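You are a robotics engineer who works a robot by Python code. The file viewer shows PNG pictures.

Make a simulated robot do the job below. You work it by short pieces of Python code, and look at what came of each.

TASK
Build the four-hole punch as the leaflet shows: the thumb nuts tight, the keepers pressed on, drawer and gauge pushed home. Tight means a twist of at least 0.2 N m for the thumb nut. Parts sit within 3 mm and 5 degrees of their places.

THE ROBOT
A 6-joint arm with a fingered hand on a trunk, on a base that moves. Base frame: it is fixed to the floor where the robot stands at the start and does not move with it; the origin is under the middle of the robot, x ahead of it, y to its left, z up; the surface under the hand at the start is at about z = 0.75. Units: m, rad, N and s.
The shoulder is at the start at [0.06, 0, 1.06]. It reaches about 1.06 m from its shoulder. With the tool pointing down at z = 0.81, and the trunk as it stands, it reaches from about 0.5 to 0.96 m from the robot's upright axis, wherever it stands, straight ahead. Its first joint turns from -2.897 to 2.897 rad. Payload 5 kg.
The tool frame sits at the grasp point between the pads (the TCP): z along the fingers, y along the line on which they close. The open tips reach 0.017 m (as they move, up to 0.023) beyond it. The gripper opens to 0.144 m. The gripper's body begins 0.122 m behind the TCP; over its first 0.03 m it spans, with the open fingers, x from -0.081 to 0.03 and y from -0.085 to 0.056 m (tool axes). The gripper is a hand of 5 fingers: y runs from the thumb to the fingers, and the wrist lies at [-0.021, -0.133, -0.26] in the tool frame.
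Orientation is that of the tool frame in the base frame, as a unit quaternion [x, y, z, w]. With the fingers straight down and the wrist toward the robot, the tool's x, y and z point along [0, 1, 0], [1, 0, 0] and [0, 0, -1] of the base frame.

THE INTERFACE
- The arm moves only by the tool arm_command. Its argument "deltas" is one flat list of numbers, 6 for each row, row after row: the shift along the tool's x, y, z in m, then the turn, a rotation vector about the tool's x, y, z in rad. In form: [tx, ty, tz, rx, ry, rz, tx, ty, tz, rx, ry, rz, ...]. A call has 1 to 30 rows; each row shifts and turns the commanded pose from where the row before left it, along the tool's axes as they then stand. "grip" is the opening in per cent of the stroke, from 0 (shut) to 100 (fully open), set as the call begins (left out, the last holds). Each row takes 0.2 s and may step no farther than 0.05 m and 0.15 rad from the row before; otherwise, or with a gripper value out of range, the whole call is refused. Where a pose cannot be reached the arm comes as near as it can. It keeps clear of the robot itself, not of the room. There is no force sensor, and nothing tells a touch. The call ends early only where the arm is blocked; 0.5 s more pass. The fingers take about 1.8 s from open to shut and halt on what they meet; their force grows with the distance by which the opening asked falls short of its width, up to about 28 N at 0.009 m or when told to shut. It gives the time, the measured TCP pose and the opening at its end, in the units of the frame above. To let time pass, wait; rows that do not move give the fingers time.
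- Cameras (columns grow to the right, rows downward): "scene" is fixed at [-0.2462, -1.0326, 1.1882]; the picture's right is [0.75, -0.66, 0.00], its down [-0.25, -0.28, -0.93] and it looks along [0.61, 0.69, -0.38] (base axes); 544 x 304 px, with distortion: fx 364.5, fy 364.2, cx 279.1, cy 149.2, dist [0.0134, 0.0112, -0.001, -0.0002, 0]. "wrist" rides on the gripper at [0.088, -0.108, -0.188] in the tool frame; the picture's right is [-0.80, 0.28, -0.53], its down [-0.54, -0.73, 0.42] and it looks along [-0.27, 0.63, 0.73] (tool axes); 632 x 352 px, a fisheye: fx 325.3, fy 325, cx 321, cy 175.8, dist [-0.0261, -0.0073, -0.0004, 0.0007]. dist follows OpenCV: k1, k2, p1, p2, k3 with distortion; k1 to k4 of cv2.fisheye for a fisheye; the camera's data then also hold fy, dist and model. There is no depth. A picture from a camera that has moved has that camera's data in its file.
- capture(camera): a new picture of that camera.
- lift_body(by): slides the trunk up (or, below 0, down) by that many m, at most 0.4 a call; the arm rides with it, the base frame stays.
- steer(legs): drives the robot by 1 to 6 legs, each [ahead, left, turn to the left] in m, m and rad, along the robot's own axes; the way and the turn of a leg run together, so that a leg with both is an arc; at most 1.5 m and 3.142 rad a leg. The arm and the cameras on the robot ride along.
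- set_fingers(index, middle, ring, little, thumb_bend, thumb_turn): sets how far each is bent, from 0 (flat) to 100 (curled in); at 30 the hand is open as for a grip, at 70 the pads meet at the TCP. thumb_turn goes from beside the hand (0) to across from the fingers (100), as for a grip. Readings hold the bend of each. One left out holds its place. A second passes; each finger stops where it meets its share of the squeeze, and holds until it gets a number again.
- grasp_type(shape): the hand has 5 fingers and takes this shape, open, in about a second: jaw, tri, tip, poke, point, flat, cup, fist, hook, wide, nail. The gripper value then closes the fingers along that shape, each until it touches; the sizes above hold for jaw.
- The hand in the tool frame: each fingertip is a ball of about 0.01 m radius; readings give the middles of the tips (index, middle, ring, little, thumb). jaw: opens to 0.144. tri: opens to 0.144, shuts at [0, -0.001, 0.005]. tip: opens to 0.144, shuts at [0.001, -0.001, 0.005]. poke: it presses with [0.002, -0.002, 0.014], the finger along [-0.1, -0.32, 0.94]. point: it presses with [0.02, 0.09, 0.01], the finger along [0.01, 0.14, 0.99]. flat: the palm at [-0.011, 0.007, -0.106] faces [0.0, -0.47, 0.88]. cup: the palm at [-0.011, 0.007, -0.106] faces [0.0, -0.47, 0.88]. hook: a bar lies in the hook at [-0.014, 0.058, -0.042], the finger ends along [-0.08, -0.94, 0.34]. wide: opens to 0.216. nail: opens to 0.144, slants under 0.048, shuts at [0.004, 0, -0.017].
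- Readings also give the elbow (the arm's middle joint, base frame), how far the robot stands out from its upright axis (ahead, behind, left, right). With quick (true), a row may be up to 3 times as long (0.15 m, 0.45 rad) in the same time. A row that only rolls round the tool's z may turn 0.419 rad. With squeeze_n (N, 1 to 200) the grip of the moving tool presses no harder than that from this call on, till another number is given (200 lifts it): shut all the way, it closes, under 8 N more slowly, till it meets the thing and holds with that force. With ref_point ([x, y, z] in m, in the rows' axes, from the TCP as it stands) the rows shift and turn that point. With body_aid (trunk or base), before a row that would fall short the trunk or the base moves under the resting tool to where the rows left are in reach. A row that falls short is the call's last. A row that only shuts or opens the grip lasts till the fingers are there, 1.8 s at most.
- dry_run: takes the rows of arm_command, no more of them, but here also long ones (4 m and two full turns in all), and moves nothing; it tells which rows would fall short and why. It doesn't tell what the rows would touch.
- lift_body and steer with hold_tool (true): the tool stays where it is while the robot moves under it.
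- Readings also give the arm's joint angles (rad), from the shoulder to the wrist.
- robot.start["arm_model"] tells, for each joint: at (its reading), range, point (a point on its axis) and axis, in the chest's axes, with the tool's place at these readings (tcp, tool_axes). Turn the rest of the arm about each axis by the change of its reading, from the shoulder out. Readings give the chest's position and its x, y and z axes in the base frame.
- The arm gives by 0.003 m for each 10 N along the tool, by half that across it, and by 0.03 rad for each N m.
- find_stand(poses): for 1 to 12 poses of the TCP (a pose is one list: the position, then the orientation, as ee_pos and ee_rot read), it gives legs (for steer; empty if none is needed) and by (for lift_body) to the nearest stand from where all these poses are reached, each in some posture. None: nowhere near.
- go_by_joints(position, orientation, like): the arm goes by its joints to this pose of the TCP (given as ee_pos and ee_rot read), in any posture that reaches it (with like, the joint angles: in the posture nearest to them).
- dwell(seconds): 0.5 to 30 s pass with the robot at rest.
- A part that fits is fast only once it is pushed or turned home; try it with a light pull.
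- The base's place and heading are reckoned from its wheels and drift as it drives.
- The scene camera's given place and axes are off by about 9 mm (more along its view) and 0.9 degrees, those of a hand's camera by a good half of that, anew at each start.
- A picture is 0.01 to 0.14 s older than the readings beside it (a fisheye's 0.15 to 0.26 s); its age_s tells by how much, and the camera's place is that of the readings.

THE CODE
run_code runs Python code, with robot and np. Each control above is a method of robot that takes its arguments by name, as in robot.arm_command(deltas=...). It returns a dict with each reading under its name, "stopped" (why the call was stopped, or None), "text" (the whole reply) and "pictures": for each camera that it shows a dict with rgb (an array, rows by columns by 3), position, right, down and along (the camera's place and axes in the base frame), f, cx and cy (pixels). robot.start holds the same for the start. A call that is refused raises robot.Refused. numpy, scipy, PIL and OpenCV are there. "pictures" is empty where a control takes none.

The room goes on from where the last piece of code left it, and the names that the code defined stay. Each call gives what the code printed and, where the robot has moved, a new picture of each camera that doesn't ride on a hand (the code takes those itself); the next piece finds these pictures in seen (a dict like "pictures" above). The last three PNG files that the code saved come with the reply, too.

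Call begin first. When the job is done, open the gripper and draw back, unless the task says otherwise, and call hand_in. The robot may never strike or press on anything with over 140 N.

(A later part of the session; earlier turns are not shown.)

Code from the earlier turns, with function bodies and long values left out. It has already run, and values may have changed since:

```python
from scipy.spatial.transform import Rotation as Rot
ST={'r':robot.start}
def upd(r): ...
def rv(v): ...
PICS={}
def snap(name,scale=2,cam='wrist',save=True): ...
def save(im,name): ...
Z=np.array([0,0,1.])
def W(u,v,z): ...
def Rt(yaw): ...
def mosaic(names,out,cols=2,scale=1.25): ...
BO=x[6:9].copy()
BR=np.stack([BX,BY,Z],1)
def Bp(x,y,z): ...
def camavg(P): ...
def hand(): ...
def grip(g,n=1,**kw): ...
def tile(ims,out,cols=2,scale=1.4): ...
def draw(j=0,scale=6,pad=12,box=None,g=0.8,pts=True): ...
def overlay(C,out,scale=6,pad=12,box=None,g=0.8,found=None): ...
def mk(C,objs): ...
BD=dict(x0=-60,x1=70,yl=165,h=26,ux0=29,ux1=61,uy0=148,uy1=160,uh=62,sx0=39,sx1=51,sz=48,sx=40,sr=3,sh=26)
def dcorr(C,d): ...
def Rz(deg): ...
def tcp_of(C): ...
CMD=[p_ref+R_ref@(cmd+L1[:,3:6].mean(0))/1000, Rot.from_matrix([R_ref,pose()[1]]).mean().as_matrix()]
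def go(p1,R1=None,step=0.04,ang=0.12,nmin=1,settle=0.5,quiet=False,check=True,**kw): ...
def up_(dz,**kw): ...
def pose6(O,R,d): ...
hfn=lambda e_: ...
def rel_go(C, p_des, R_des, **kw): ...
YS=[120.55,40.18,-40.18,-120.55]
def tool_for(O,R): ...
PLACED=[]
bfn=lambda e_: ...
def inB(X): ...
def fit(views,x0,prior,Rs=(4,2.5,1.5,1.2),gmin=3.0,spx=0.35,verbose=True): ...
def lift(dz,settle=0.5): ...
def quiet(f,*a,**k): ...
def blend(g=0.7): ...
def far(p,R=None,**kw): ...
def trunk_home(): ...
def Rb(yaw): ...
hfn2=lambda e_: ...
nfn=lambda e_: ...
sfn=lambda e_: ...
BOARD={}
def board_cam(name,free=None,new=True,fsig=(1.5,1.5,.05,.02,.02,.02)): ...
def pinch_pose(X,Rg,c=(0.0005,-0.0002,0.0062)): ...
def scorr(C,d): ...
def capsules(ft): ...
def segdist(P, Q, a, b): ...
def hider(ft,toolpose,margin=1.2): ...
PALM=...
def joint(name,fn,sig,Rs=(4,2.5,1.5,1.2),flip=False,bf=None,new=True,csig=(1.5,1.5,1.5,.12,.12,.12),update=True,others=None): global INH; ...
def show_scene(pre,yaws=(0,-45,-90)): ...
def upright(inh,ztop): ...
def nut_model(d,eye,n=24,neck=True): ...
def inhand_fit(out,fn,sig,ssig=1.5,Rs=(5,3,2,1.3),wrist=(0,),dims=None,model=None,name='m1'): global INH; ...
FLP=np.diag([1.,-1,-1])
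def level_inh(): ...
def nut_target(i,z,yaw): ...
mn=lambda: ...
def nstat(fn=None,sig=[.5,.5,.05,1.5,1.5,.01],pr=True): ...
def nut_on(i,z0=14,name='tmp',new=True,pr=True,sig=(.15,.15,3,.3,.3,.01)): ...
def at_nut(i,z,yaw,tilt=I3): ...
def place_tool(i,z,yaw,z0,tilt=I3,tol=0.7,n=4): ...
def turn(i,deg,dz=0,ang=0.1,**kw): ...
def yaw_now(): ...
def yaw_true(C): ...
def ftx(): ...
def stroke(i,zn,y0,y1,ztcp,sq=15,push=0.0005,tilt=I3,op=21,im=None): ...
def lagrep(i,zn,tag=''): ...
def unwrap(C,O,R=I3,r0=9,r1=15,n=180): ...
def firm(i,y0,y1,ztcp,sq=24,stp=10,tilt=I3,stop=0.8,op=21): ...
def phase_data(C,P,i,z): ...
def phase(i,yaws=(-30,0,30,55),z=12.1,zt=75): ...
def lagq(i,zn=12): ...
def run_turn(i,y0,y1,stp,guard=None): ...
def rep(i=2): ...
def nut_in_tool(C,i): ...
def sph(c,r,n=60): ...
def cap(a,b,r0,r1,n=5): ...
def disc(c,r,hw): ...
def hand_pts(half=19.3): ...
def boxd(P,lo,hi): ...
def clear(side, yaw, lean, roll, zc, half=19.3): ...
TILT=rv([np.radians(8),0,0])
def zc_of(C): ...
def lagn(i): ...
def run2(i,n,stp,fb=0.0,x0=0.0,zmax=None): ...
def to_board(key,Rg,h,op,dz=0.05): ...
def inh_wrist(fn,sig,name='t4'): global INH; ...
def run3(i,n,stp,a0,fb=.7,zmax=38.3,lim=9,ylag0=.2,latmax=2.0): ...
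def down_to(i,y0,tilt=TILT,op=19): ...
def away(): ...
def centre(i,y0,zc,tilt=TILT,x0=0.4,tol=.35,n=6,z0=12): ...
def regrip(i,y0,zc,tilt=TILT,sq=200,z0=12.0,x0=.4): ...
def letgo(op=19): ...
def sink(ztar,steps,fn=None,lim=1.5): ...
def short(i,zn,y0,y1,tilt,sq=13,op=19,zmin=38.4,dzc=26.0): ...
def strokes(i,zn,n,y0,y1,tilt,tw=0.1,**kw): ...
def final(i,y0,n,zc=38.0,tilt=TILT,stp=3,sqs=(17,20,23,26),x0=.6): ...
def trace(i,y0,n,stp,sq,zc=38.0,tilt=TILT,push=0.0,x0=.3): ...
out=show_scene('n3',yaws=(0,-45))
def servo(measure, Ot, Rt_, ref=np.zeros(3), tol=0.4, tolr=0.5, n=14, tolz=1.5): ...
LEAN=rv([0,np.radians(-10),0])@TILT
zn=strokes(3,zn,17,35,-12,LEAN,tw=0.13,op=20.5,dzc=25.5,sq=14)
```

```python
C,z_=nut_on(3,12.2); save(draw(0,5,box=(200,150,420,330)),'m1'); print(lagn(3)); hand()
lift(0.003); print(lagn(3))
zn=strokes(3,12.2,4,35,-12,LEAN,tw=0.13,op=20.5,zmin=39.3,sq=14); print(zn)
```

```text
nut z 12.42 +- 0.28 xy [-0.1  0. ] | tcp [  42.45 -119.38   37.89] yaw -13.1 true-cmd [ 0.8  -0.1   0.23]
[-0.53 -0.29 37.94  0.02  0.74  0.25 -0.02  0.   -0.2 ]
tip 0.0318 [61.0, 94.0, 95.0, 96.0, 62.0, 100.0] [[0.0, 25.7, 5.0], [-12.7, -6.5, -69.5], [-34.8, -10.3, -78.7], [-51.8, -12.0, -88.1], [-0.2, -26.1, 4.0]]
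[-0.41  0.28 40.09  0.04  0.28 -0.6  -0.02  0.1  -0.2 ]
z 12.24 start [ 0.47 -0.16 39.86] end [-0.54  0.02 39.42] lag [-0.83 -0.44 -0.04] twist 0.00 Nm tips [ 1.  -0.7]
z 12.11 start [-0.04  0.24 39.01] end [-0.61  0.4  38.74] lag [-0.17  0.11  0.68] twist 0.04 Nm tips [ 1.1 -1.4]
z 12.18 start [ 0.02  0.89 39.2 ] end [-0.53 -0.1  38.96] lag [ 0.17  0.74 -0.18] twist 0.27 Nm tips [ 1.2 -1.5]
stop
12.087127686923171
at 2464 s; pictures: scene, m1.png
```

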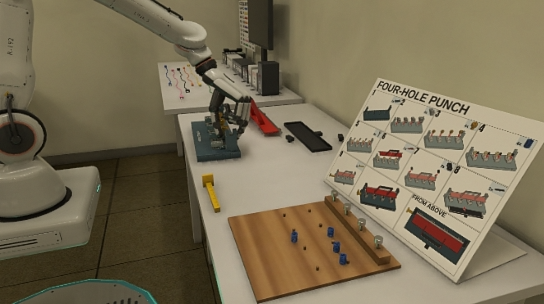

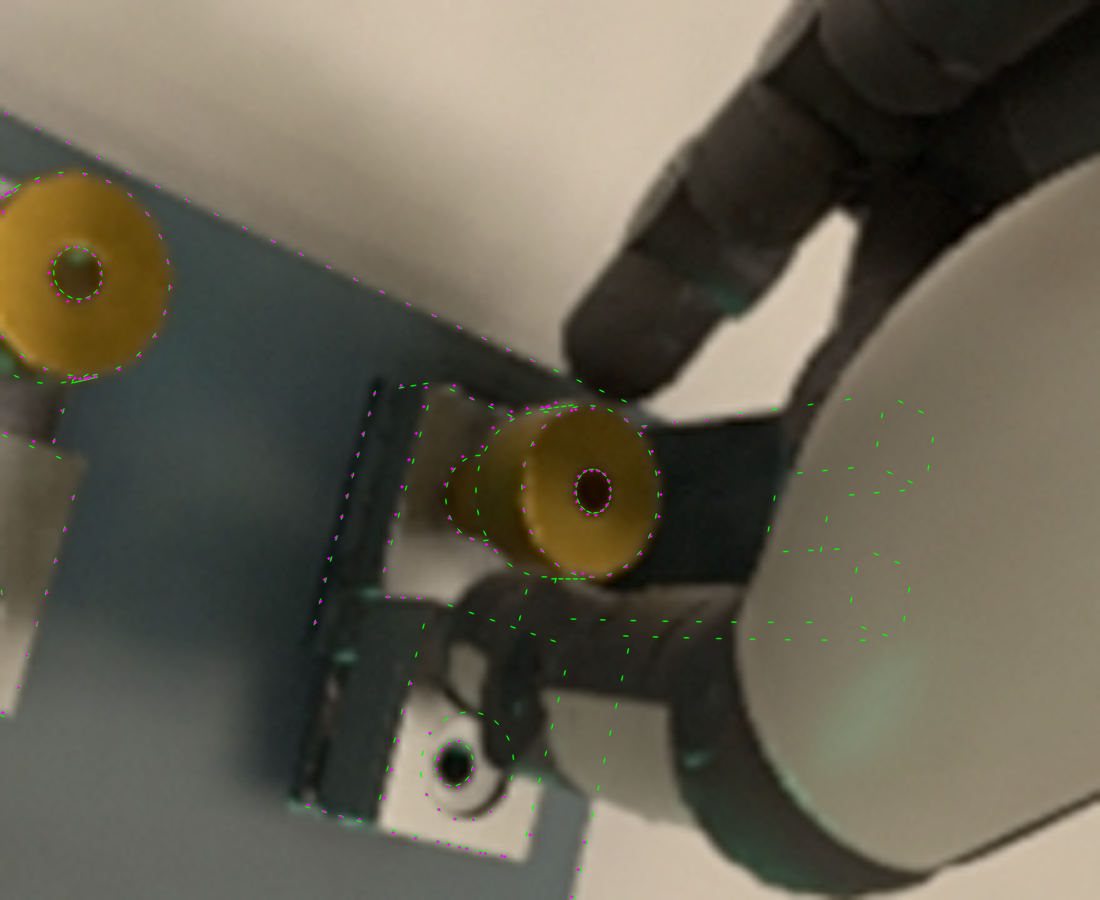

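```python
for sq in (18,21):
    z1,a,b=short(3,12,35,-12,LEAN,sq=sq,op=20.5,zmin=39.0); print(a,b)
    if abs(a[0])>2.5: break
```

```text
z 11.96 start [ 0.28  0.7  38.95] end [ 2.5  -0.44 39.12] lag [-2.63  0.01 -0.2 ] twist 0.00 Nm tips [ 1.1 -3.4]
[ 2.5  -0.44 39.12 -3.62  0.5  -0.62 -0.03  1.1  -3.4 ] [-0.17 -0.45 39.32 -0.99  0.49 -0.42 -0.04  0.1   0.8 ]
z 12.00 start [ 0.02  0.43 38.66] end [-1.   -0.63 38.89] lag [-0.26  0.56  0.99] twist 0.27 Nm tips [ 1.2 -3.6]
[-1.   -0.63 38.89  0.22  1.61 -0.03  0.3   1.2  -3.6 ] [-1.1   0.09 37.9   0.48  1.05 -1.02 -0.16  0.6   0.6 ]
at 2487 s; pictures: scene
```

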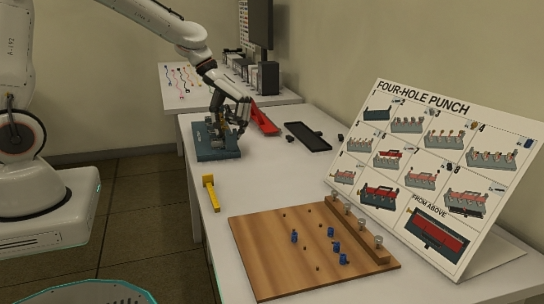

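```python
z1,a,b=short(3,12,33,-12,LEAN,sq=22,op=20.5,zmin=38.8); print(a,b)
```

```text
go err [ 3.3 -1.1  8.1] [-0.51 -0.19  0.37]
z 11.97 start [-0.36  0.75 39.37] end [-1.71 -2.8  45.66] lag [0.37 2.52 5.62] twist 0.00 Nm tips [ 2.5 -1.2]
[-1.71 -2.8  45.66 -0.95  1.92  7.31  0.22  2.5  -1.2 ] [-0.39  0.54 40.04 -1.32 -0.6   1.69  0.21  0.3   0.  ]
at 2498 s; pictures: scene
```

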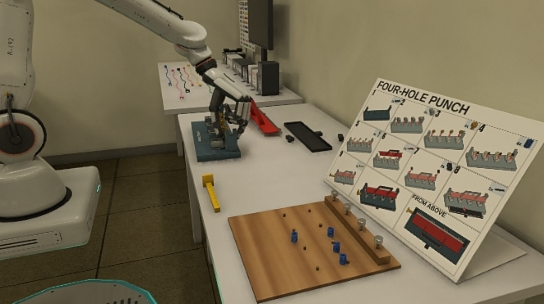

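```python
z1,a,b=short(3,12,35,-12,LEAN,sq=20,op=20.5,zmin=38.5); print(a,b)
```

```text
z 12.00 start [-0.39  1.27 38.39] end [-0.04 -0.72 37.48] lag [0.26 0.63 0.17] twist 0.23 Nm tips [ 0.9 -3.4]
[-0.04 -0.72 37.48 -0.17  0.96 -0.11  0.39  0.9  -3.4 ] [ 0.26 -0.04 37.31 -0.43  0.32 -0.28 -0.01 -0.1  -2.  ]
at 2508 s; pictures: scene
```

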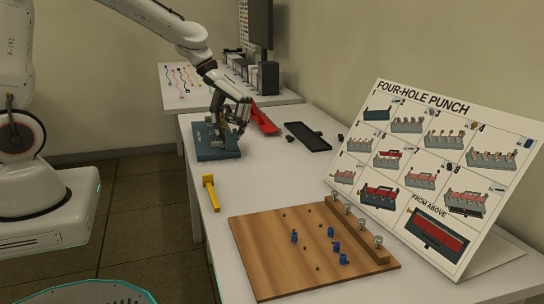

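```python
lift(0.002); L1=trace(3,33,11,4,20,zc=38.7,tilt=LEAN,x0=0)
```

```text
go err [ 1.2 -3.7  1. ] [-0.11 -0.11  0.03]
free [ 0.24  0.64 38.89 -1.21 -0.34  0.43 -0.27 -0.1   0.1 ] 
 [[ 31.93  -0.14   0.14  38.52  -0.76   0.2    0.06  -0.14   0.6   -1.  ]
 [ 27.93  -0.01  -0.22  38.31  -0.87   0.68  -0.15  -0.21   0.6   -1.5 ]
 [ 23.93   0.13  -0.3   38.48  -1.07   0.77   0.03   0.04   0.6   -1.5 ]
 [ 19.93  -0.04  -0.67  38.45  -0.92   1.23  -0.    -0.08   1.5   -2.6 ]
 [ 15.93   1.98  -0.64  38.81  -3.     1.21   0.36   0.02   1.3   -0.4 ]
 [ 11.93   0.84  -0.65  38.98  -1.89   1.26   0.53   0.03   1.7    2.7 ]
 [  7.93   0.3   -0.41  38.93  -1.34   1.09   0.48  -0.03   1.5    1.1 ]
 [  3.93  -0.45  -0.35  38.76  -0.57   1.14   0.31  -0.12   0.8   -0.1 ]
 [ -0.07  -0.64  -0.41  38.99  -0.4    1.23   0.54   0.08   0.8   -0.4 ]
 [ -4.07  -0.61  -0.55  38.98  -0.38   1.44   0.52   0.     1.4   -0.4 ]
 [ -8.07  -1.35  -0.54  39.32   0.3    1.46   0.87  -0.04   0.8   -1.9 ]
 [-12.07  -1.39  -0.67  39.46   0.33   1.62   1.01   0.02   0.8   -1.9 ]] 
after [-1.26 -0.74 38.5   0.36  1.85  0.05 -0.43 -0.4   0.4 ]
at 2532 s; pictures: scene
```

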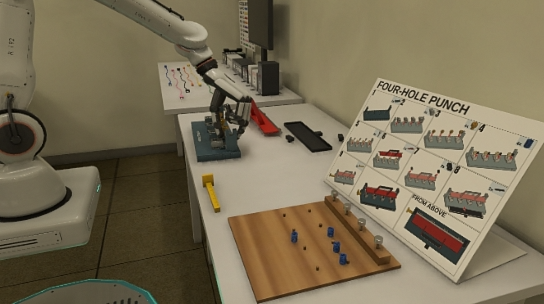

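```python
lift(0.001); go(*at_nut(3,40,20,TILT),quiet=True); blend(.6)
z1,a,b=short(3,12,35,3,TILT,sq=22,op=20,zmin=38.2); print(a,b)
```

```text
z 11.76 start [-0.27  0.31 38.37] end [ 2.08 -0.25 39.01] lag [-2.02  0.52 -0.39] twist 0.01 Nm tips [ 1.5 -3.7]
[ 2.08 -0.25 39.01 -2.46 -0.7   0.82  0.04  1.5  -3.7 ] [ 0.06  0.24 39.4  -0.44 -1.22  1.21  0.03  0.   -0.3 ]
at 2543 s; pictures: scene
```

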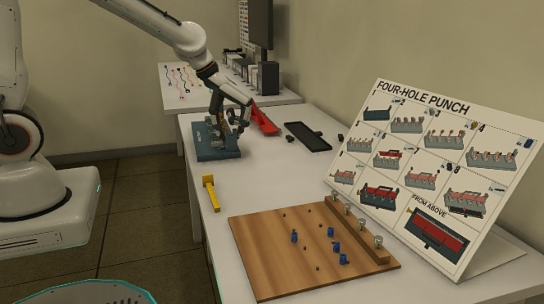

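```python
for y0,y1 in ((35,22),(35,12)):
    z1,a,b=short(3,12,y0,y1,TILT,sq=23,op=20,zmin=38.0); print(a,b)
```

```text
z 11.79 start [ 0.35  1.34 38.16] end [ 1.72  0.57 37.89] lag [-1.48  0.38  0.04] twist 0.10 Nm tips [ 0.9 -1.2]
[ 1.72  0.57 37.89 -0.12 -1.46 -1.15 -0.07  0.9  -1.2 ] [ 0.24  0.97 37.85  1.35 -1.84 -1.19 -0.24 -0.3   0.1 ]
z 11.78 start [ 0.6   0.97 38.16] end [ 3.31 -0.46 37.72] lag [-2.74  0.06 -1.05] twist 0.06 Nm tips [ 3.  -3.1]
[ 3.31 -0.46 37.72 -1.84 -0.2  -0.74 -0.13  3.   -3.1 ] [ 0.57 -0.53 38.77  0.9  -0.26  0.31 -0.23  1.2   0.  ]
at 2558 s; pictures: scene
```

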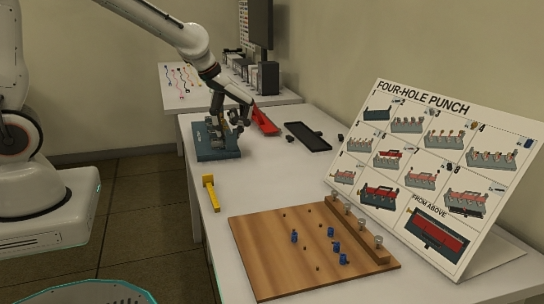

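```python
lift(0.018); blend(.8); up_(0.04,quiet=True); trunk_home()
PLACED.append((Bp(BD['sx'],YS[3],11.95),BR,nfn))
names=[]
for k,(x,y,z,yw) in enumerate([(0,-150,110,0),(0,-40,110,0),(10,50,110,-30),(0,-60,110,-90),(0,60,110,-90),(20,-140,110,-45)]):
    far(Bp(x,y,z),Rb(yw),quiet=True); snap('hv%d'%k,save=False); names.append('hv%d'%k)
mosaic(names,'m1',cols=2,scale=1.25)
```

```text
go err [-0.9 -2.   3.5] [-0.34 -0.05 -0.11]
at 2575 s; pictures: scene, m1.png
```

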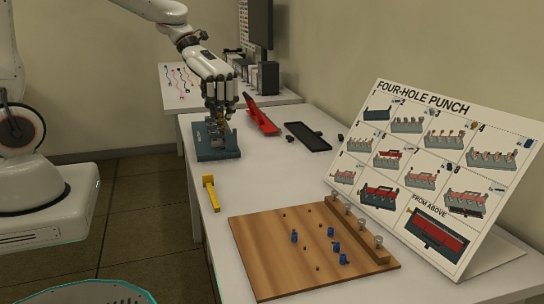

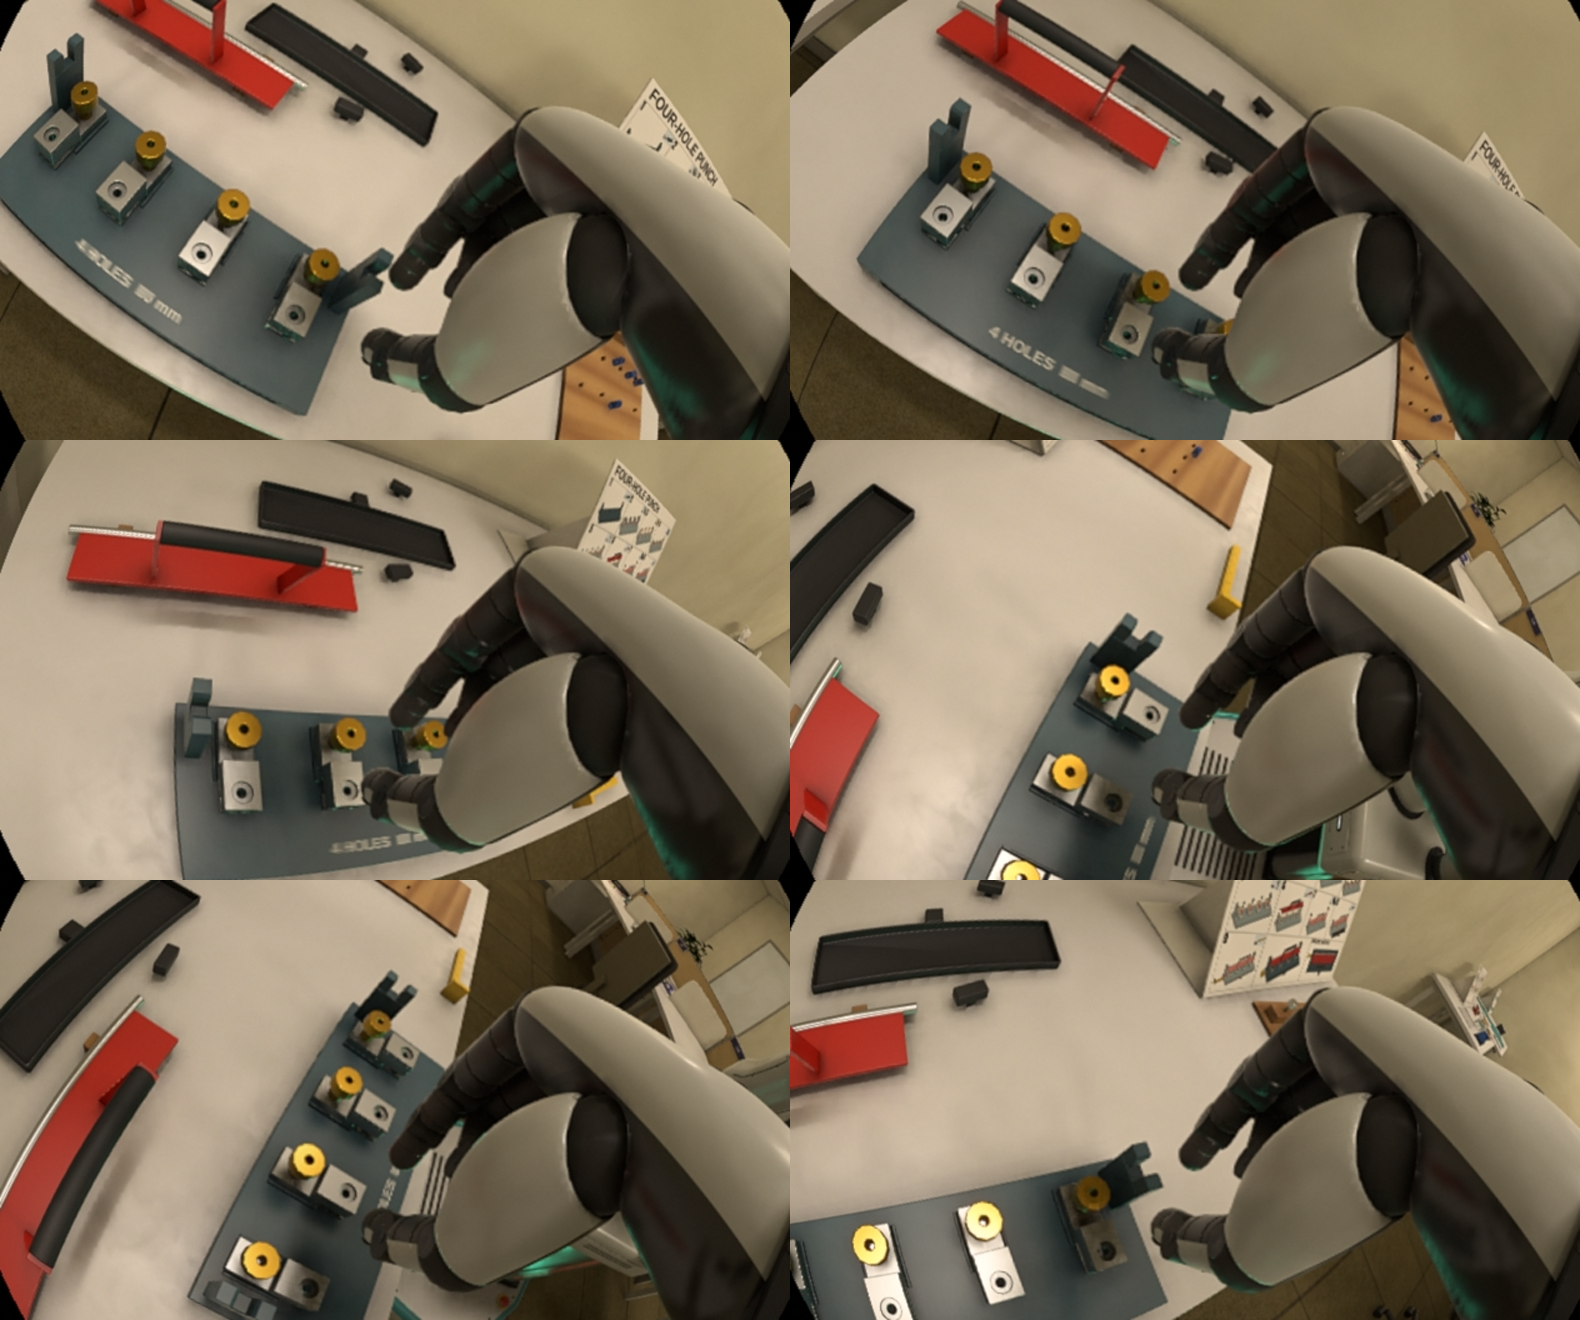

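```python
print([ (o[2].__name__ if hasattr(o[2],'__name__') else o[2], o[2] is hfn, o[2] is hfn2) for o in PLACED[:4]])
H0=[(o[0].copy(),o[1].copy(),o[2]) for o in PLACED[:4]]
nv=len(names); views=[]
for j,nm in enumerate(names):
    P=PICS[nm]; C0=camavg(P)
    def v(x,j=j,C0=C0):
        objs=[(BO,BR,bfn)]
        for k in range(4):
            d=x[3*k:3*k+3]; objs.append((H0[k][0]+BR@np.r_[d[:2],0]/1000,Rz(d[2])@H0[k][1],H0[k][2]))
        for k in range(4): objs.append((Bp(BD['sx'],YS[k],11.95+x[12+k]),BR,nfn))
        return dcorr(C0,x[16+6*j:22+6*j]),objs,PALM
    v.hide=hider(P['rd']['fingertips'],tcp_of); v.dep=set(range(16))|set(range(16+6*j,22+6*j)); views.append(v)
sg=np.r_[np.tile([1,1,2],4),[1]*4,np.tile([1.5]*3+[.12]*3,nv)]
x,sd=fit(views,np.zeros(len(sg)),lambda x:x/sg)
print(x[:12].reshape(4,3),sd[:12].reshape(4,3)); print('nut z',11.95+x[12:16],sd[12:16]); print(x[16:].reshape(-1,6))
for k in range(4):
    d=x[3*k:3*k+3]; PLACED[k]=(H0[k][0]+BR@np.r_[d[:2],0]/1000,Rz(d[2])@H0[k][1],H0[k][2]); print(inB(PLACED[k][0]).round(2),np.degrees(Rot.from_matrix(BR.T@PLACED[k][1]).as_rotvec()).round(2))
tile([draw(0,4,box=(20,20,330,290)),draw(4,4,box=(160,60,380,350))],'m1',scale=1)
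```

```text
[('<lambda>', False, True), ('<lambda>', False, True), ('<lambda>', False, True), ('<lambda>', False, True)]
fit n [743, 542, 478, 415, 746, 458] med|r| [0.16, 0.17, 0.18, 0.2, 0.21, 0.2]
[[ 0.24  0.23 -0.5 ]
 [ 0.24  0.18 -0.2 ]
 [ 0.56  0.03 -0.16]
 [ 0.16 -0.24  0.74]] [[0.05 0.04 0.1 ]
 [0.04 0.04 0.09]
 [0.04 0.04 0.09]
 [0.05 0.05 0.12]]
nut z [11.96 12.04 11.96 11.94] [0.09 0.08 0.08 0.09]
[[ 0.06  0.31 -0.71 -0.09  0.   -0.16]
 [-0.07  0.11 -0.58 -0.04 -0.04 -0.09]
 [ 1.41 -0.23 -0.59 -0.    0.16 -0.11]
 [ 1.21 -1.95 -1.   -0.01  0.14 -0.26]
 [ 1.5  -1.49 -0.79 -0.04  0.09 -0.23]
 [ 1.69 -0.59  0.16 -0.01  0.23 -0.09]]
[  0.78 120.91   0.  ] [ 0.    0.   -0.54]
[ 0.72 40.77  0.  ] [ 0.    0.   -1.01]
[  0.66 -39.69   0.  ] [ 0.    0.   -0.07]
[  -0.5  -119.94    0.  ] [ 0.    0.   -0.04]
at 2575 s; pictures: none, as the robot has not moved
```

```python
to_board('S3',Rt(-15),0.0118,12,dz=0.04)
C,O2,R2=board_cam('t1','S3'); save(draw(0,3,box=(100,60,500,340)),'m1'); hand()
```

```text
go err [ 0.5  1.9 -1.3] [ 0.05 -0.1   0.2 ]
fit n [203] med|r| [0.22]
cam [ 0.44  0.95 -0.21  0.01 -0.01 -0.01] [0.15 0.2  0.25] obj [ 0.23 -0.12  0.  ]
tip 0.0163 [65.0, 93.0, 95.0, 96.0, 66.0, 100.0] [[0.3, 18.1, 6.1], [-13.2, -5.4, -65.7], [-35.0, -10.7, -78.0], [-50.7, -11.9, -87.7], [-0.9, -20.3, 4.8]]
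at 2584 s; pictures: scene, m1.png
```

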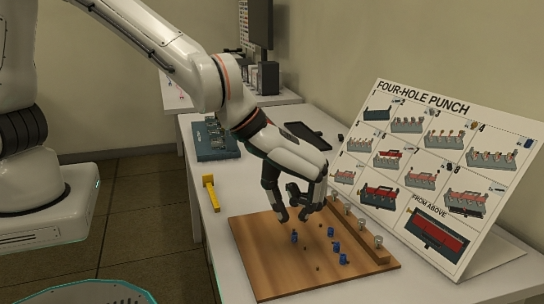

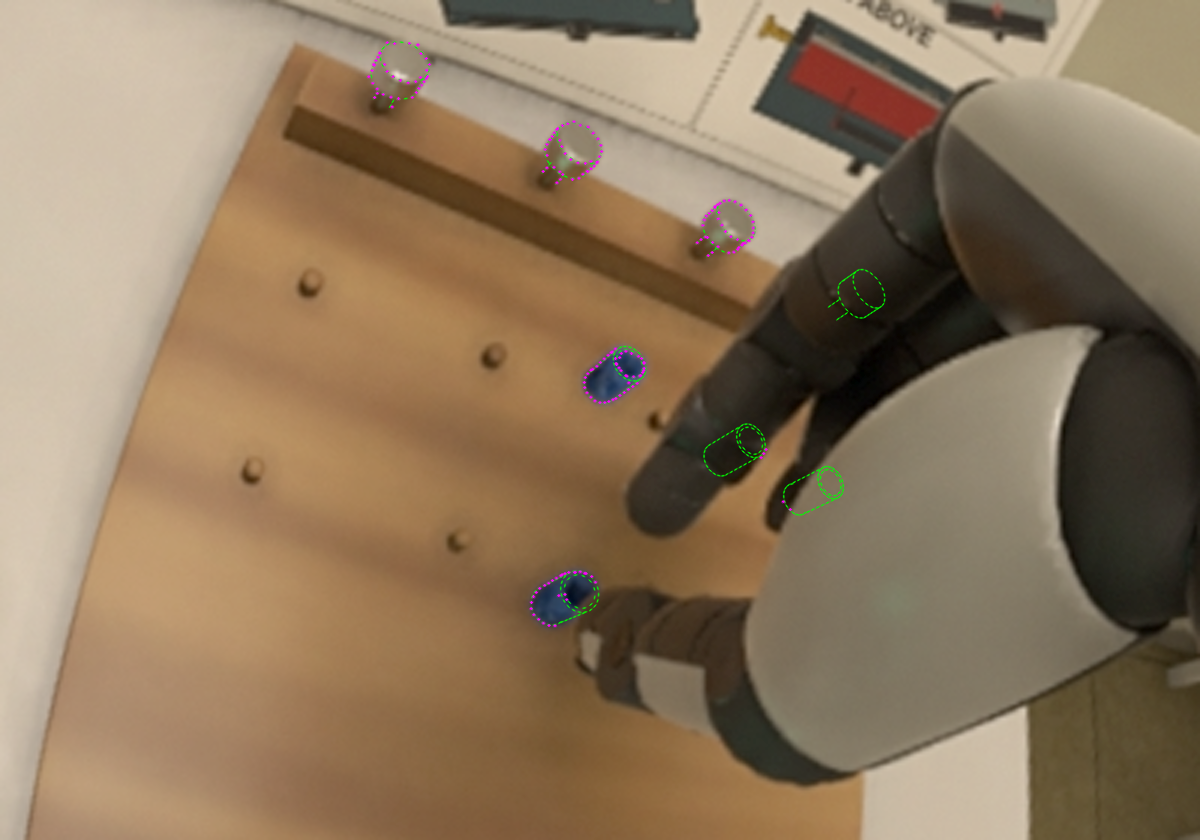

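```python
def board_cam(name,free=None,new=True,fsig=(1.5,1.5,.05,.02,.02,.02)):
    P=snap(name,save=False) if new else PICS[name]; C0=camavg(P)
    def v(x):
        objs=[o for k,o in BOARD.items() if k!=free]
        if free: O,R,fn=BOARD[free]; objs.append((*pose6(O,R,x[6:]),fn))
        return dcorr(C0,x[:6]),objs,PALM
    v.hide=hider(P['rd']['fingertips'],tcp_of)
    sg=np.r_[[1.3,1.3,1.3,.1,.1,.1],fsig] if free else np.array([1.3,1.3,1.3,.1,.1,.1])
    x,sd=fit([v],np.zeros(len(sg)),lambda x:x/sg,Rs=(4,2.5,1.5,1.2)); C,objs,_=v(x); print('cam',x[:6].round(2),sd[:3].round(2),'obj',x[6:9].round(2))
    return (C,objs[-1][0],objs[-1][1]) if free else C
def approach(key,c,Rg,hover=0.022,tol=0.45,n=12):
    # bring the part's origin to tool point c (mm); centre in the air, then go straight down by the trunk
    c=np.array(c)/1000; k=0
    for it in range(n):
        C,O2,R2=quiet(board_cam,'t1',key); pg=O2-Rg@c+Z*hover; p,R=tcp_of(C); d=pg-p; w_=Rot.from_matrix(Rg@R.T).as_rotvec(); print('d',(d*1000).round(2),np.degrees(w_).round(2))
        if (np.hypot(*d[:2])<tol/1000 and abs(d[2])<0.002 and np.linalg.norm(w_)<0.01) or it==n-1: break
        if np.linalg.norm(w_)<0.006: w_=w_*0
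        if np.linalg.norm(d)>0.002: g=1; k=0
        else: k+=1; g=max(.35,.8/k**.7)
        dd=d*g
        if np.linalg.norm(dd)<0.0012: go(CMD[0]+Z*0.002,quiet=True,settle=0); dd=dd-Z*0.002
        quiet(go,CMD[0]+dd,rv(w_)@CMD[1],step=.015,quiet=True)
    lift(d[2]-hover); C,O2,R2=board_cam('t2',key); p,R=tcp_of(C); e=R.T@(O2-p)-c
    if abs(e[2])>0.0005: lift(-e[2]); C,O2,R2=board_cam('t2',key); p,R=tcp_of(C)
    print('before',(R.T@(O2-p)*1000).round(2)); return (R.T@(O2-p),R.T@R2)
INH=approach('S3',(0.3,-0.7,18.0),Rt(-15)); im0=draw(0,8,box=(270,200,370,310))
grip(0,squeeze_n=8); upd(robot.dwell(seconds=.5)); hand()
C,O2,R2=board_cam('t3','S3',fsig=(1,1,.1,1,1,.02)); p,R=tcp_of(C); print('after',(R.T@(O2-p)*1000).round(2),(R.T@R2)[:,2]); im1=draw(0,8,box=(270,200,370,310)); tile([im0,im1],'m1',scale=1)
```

```text
d [  0.23  -3.2  -16.47] [-0.05  0.13 -0.19]
d [ 0.15 -0.38 -0.21] [-0.05  0.05 -0.21]
fit n [214] med|r| [0.21]
cam [ 1.51  1.06 -0.85  0.01 -0.   -0.02] [0.12 0.17 0.22] obj [ 0.38 -0.82  0.  ]
before [-1.03  0.88 17.52]
tip 0.0094 [67.0, 100.0, 100.0, 100.0, 68.0, 100.0] [[0.6, 14.1, 5.2], [-12.0, -5.6, -81.5], [-36.4, -7.7, -91.4], [-52.5, -7.8, -98.5], [-0.3, -14.0, 3.7]]
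fit n [189] med|r| [0.19]
cam [ 1.55  1.05 -0.84  0.    0.02 -0.03] [0.12 0.17 0.22] obj [-0.44 -0.76  0.  ]
after [-1.48  0.17 17.54] [ 0.01  0.01 -1.  ]
at 2589 s; pictures: scene, m1.png
```

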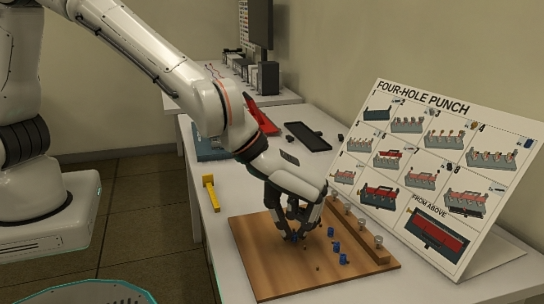

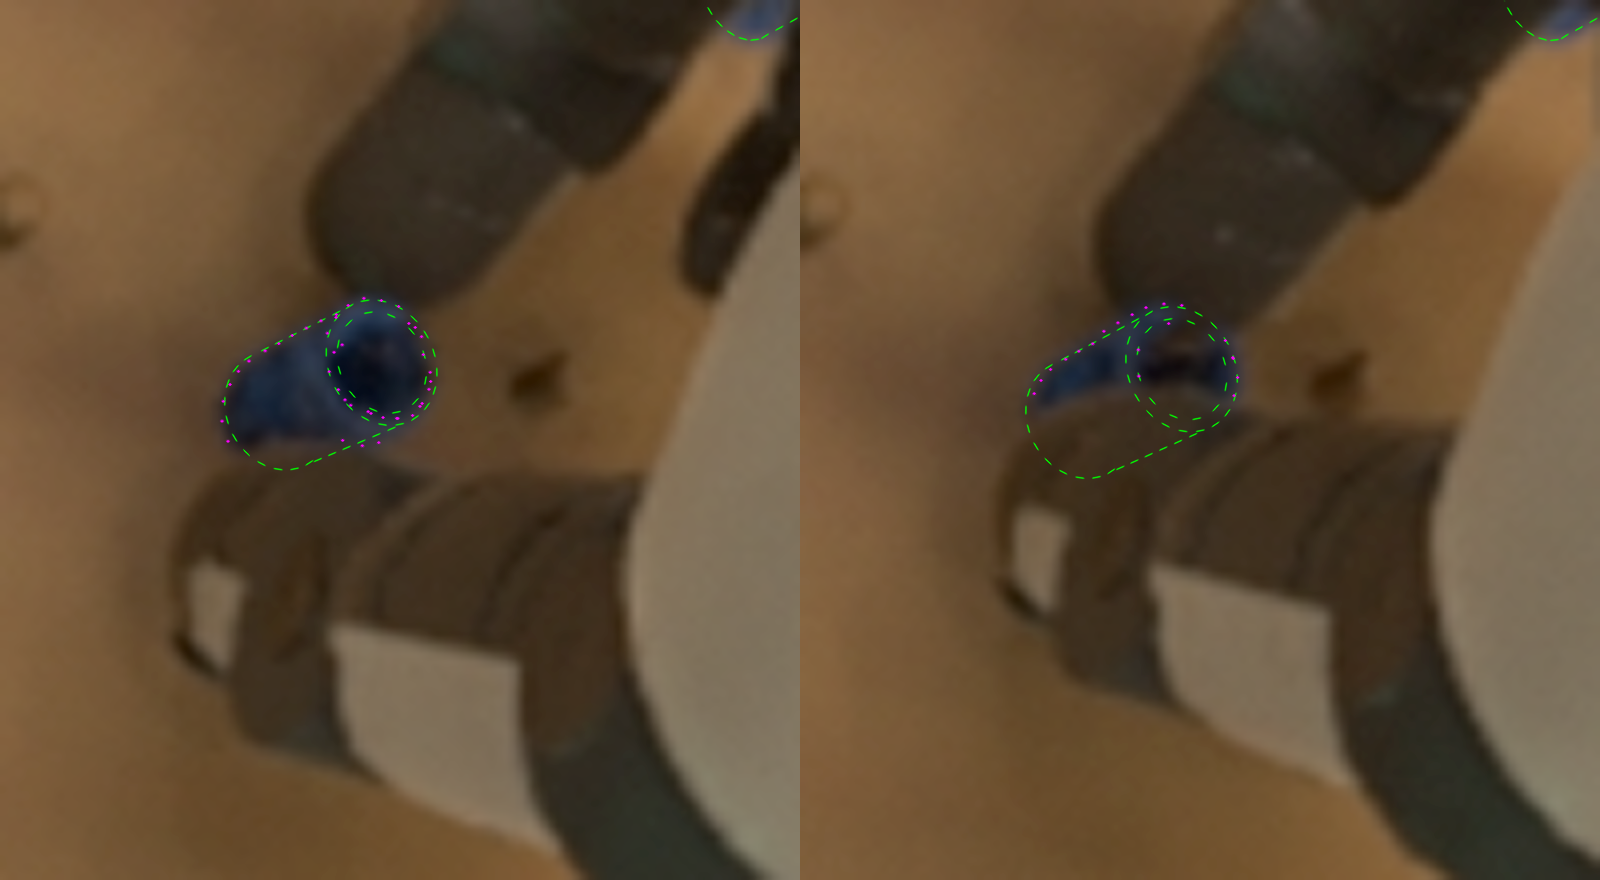

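```python
INH=(np.array([-1.0,0.3,17.5])/1000,INH[1]); del BOARD['S3']
lift(0.012); blend(.7); up_(0.04,quiet=True); trunk_home(); hand()
up_(0.95-CMD[0][2],quiet=True); far(W(0.34,-0.6,0.98),quiet=True); out=show_scene('s3',yaws=(0,-30,25)); x=inhand_fit(out,sfn,[1,1,.7,3,3,.01],wrist=(0,1),name='m2')
```

```text
tip 0.0107 [67.0, 100.0, 100.0, 100.0, 67.0, 100.0] [[0.6, 14.1, 5.2], [-12.7, -3.5, -83.0], [-35.2, -5.2, -92.7], [-52.6, -8.3, -99.3], [-0.3, -15.4, 3.4]]
go err [-2.9 -3.  -2.3] [0.04 0.01 0.02]
Traceback (most recent call last):
  File "code168", line 3, in <module>
    up_(0.95-CMD[0][2],quiet=True); far(W(0.34,-0.6,0.98),quiet=True); out=show_scene('s3',yaws=(0,-30,25)); x=inhand_fit(out,sfn,[1,1,.7,3,3,.01],wrist=(0,1),name='m2')
                                                                           ~~~~~~~~~~^^^^^^^^^^^^^^^^^^^^^^
  File "code74", line 46, in show_scene
    far(pv4,Rdown(YW0+yw),quiet=True); P=snap(pre+str(yw),cam='scene',save=False); Q=snap(pre+'w'+str(yw),save=False); P['tp']=srcpose(Q,'avg'); out.append((P,Q))
    ~~~^^^^^^^^^^^^^^^^^^^^^^^^^^^^^^
  File "code51", line 4, in far
    def far(p,R=None,**kw): r=go(p,R,**kw); blend(); return r
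                              ~~^^^^^^^^^^
  File "code34", line 10, in go
    if e_>0.001 or q5<0.3: raise RuntimeError('path bad %s %s %s %s'%(e_,q5,j,q))
                           ^^^^^^^^^^^^^^^^^^^^^^^^^^^^^^^^^^^^^^^^^^^^^^^^^^^^^^
RuntimeError: path bad 0.0149 1.21 0.21 [ 1.21  1.    0.    0.21 -0.11  2.18 -2.01]
at 2601 s; pictures: scene
```

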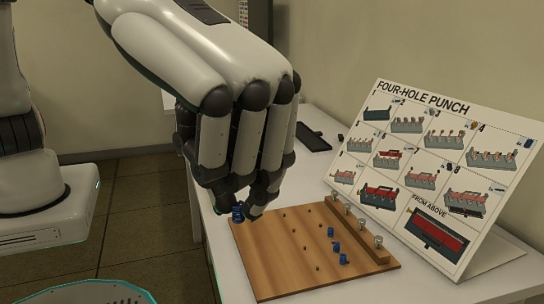

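```python
out=show_scene('s3',yaws=(-45,0)); x=inhand_fit(out,sfn,[1,1,.7,3,3,.01],wrist=(0,1),name='m2')
```

```text
fit n [13, 37, 24, 23] med|r| [0.13, 0.3, 0.36, 0.52]
in tool [-1.66  0.01 17.49] axis [ 0.    0.01 -1.  ] sd [0.16 0.41 0.54 0.67 0.61 0.01] scene off [-1.76  1.26  2.3 ]
at 2605 s; pictures: scene, m2.png
```

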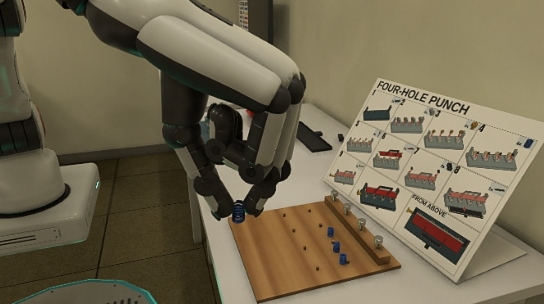

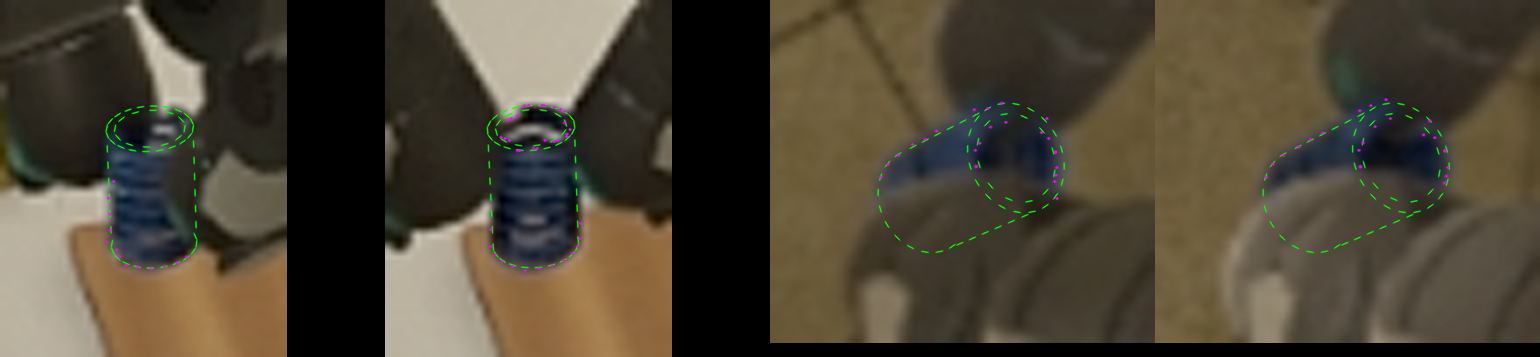

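```python
INH=level_inh(); INH=(INH[0]+[0.0002,0.0002,0],INH[1])
def head_target(i,z,yaw=-90): return PLACED[i][0]+BR[:,2]*z/1000,Rb(yaw)@FLP
def rigid():
    C=quiet(joint,'tmp',None,None); p,R=tcp_of(C); return C,p+R@INH[0],R@INH[1]
def to_punch(i,z,yaw=-90,frm_scene=True,zh=75):
    if frm_scene: far(W(0.34,-0.6,0.98),Rt(-30),quiet=True)
    far(W(0.38,-0.2,0.95),Rb(-60),quiet=True)
    p,R=tool_for(*head_target(i,zh,yaw)); far(np.r_[p[:2],0.94],R,quiet=True); far(p,R,quiet=True)
    C,O,Rr=rigid(); p,R=tool_for(*head_target(i,z+5,yaw)); quiet(rel_go,C,p,R,step=.015)
    return servo(rigid,*head_target(i,z,yaw))
C,O,R=to_punch(1,31)
def show(C,fn,box=(220,170,400,330),sc=6):
    p,R=tcp_of(C); return overlay(C,mk(C,[(BO,BR,bfn)]+PLACED+([(p+R@INH[0],R@INH[1],fn)] if fn else [])),sc,12,box,.8,None)
save(show(C,sfn),'m1')
```

```text
servo err [ 0.81 -0.14 -4.16] [-0.12 -0.07  0.15]
 servo err [ 0.63 -0.53 -0.45] [-0.14 -0.07  0.12]
 servo err [-0.61  0.6   0.05] [-0.13 -0.09  0.13]
 servo err [-0.46  0.35 -0.11] [-0.12 -0.1   0.13]
 servo err [ 0.24 -0.16  0.53] [-0.11 -0.06  0.11]
at 2623 s; pictures: scene, m1.png
```

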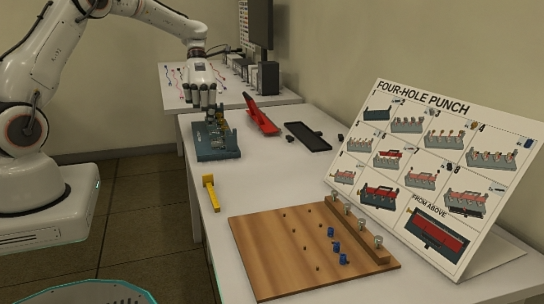

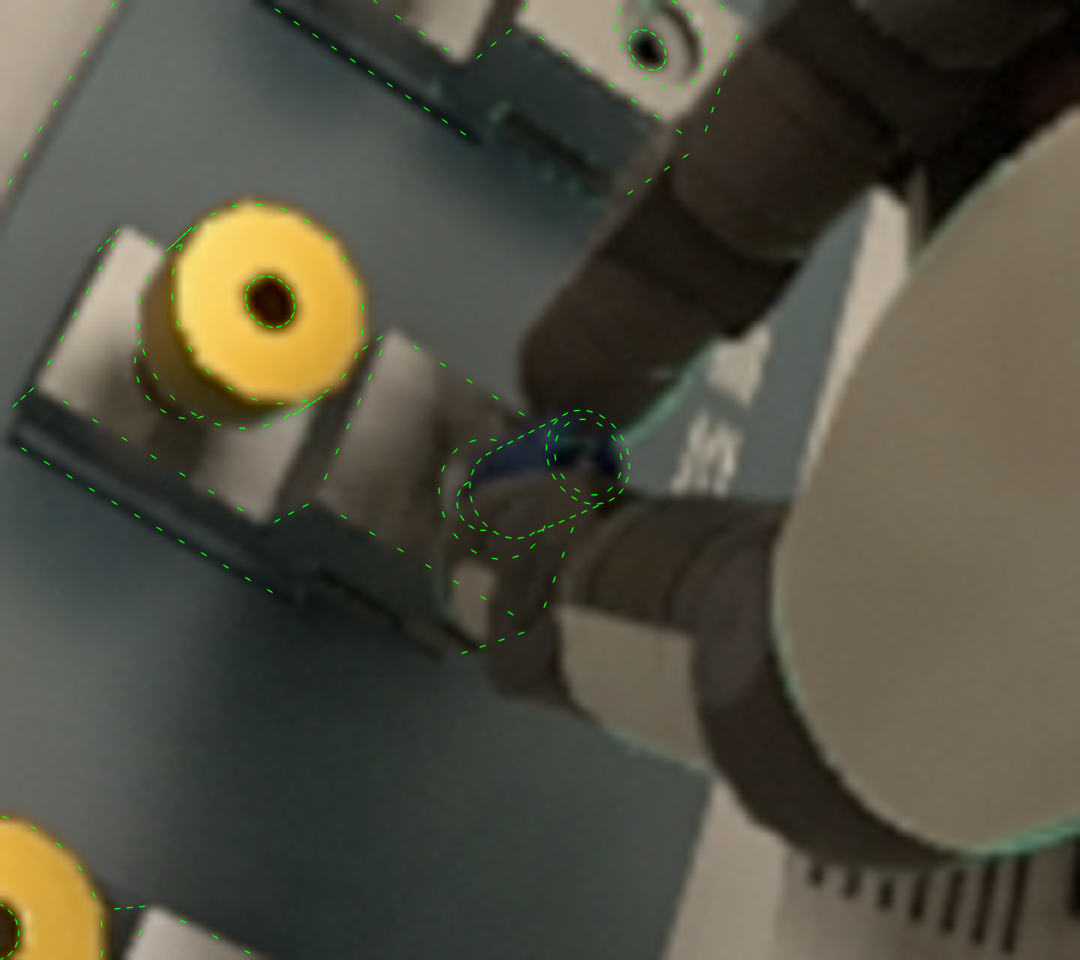

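```python
def rstat(i):
    C,O,R=rigid(); p,Rr=tcp_of(C); lag=BR.T@(p-CMD[0])*1000; o=inB(O)-inB(PLACED[i][0]); print('at',o,'lag',lag,(np.array(ST['r']['fingertips'])[[0,4]]*1000).ravel()); return C,o,lag
def sink2(i,ztar,steps,lim=1.3):
    C,o,l0=rstat(i)
    while o[2]>ztar+0.3:
        lift(-min(steps,o[2]-ztar)/1000); C,o,l=rstat(i)
        if l[2]-l0[2]>lim: print('resist'); break
    return C,o
C,o=sink2(1,23.3,3); im0=show(C,sfn,box=(270,200,370,310),sc=8)
```

```text
at [-0.24  0.16 30.46] lag [-0.71  0.33 -1.73] [  0.9  13.1   5.4   1.1 -15.4   3.5]
at [-0.35 -0.68 27.03] lag [-0.82 -0.51 -2.16] [  0.9  13.1   5.4   1.1 -15.4   3.5]
at [-0.66 -0.34 23.82] lag [-1.15 -0.17 -2.37] [  0.9  13.1   5.4   1.1 -15.4   3.5]
at [-0.66 -0.34 23.82] lag [-1.15 -0.16 -1.85] [  0.9  13.1   5.4   1.1 -15.4   3.5]
at [-0.09 -0.34 23.01] lag [-0.57 -0.18 -2.14] [  0.9  13.1   5.4   1.1 -15.4   3.5]
at 2628 s; pictures: scene
```

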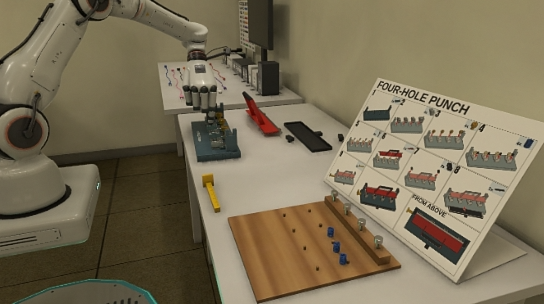

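```python
def fit_on(i,fn,z,sig=(1.2,1.2,1.0,3,3,.01),nms=None,O=None):
    nms=nms or ['tmp']; views=[]; O=PLACED[i][0]+BR[:,2]*z/1000 if O is None else O
    for j,nm in enumerate(nms):
        P=PICS[nm]; C0=camavg(P)
        def v(x,j=j,C0=C0): return dcorr(C0,x[6+6*j:12+6*j]),[(BO,BR,bfn)]+PLACED+[(*pose6(O,BR,x[:6]),fn)],PALM
        v.hide=hider(P['rd']['fingertips'],tcp_of); v.dep=set(range(6))|set(range(6+6*j,12+6*j)); views.append(v)
    sg=np.r_[sig,np.tile([1.5]*3+[.12]*3,len(nms))]
    x,sd=quiet(fit,views,np.zeros(len(sg)),lambda x:x/sg); O2,R2=pose6(O,BR,x[:6]); print('part at',inB(O2)-inB(PLACED[i][0]),'tilt',x[3:5],'sd',sd[:5]); return O2,R2
grip(12); upd(robot.dwell(seconds=.7)); snap('sa',save=False); lift(0.028); snap('sb',save=False)
O2,R2=fit_on(1,sfn,23.0,nms=['sa','sb']); tile([im0,draw(0,8,box=(270,200,370,310)),draw(1,8,box=(240,215,340,325))],'m1',cols=3,scale=.8)
```

```text
part at [ 0.85  0.37 22.18] tilt [ 3.32 -1.25] sd [0.54 0.61 0.77 1.51 1.44]
at 2631 s; pictures: scene, m1.png
```

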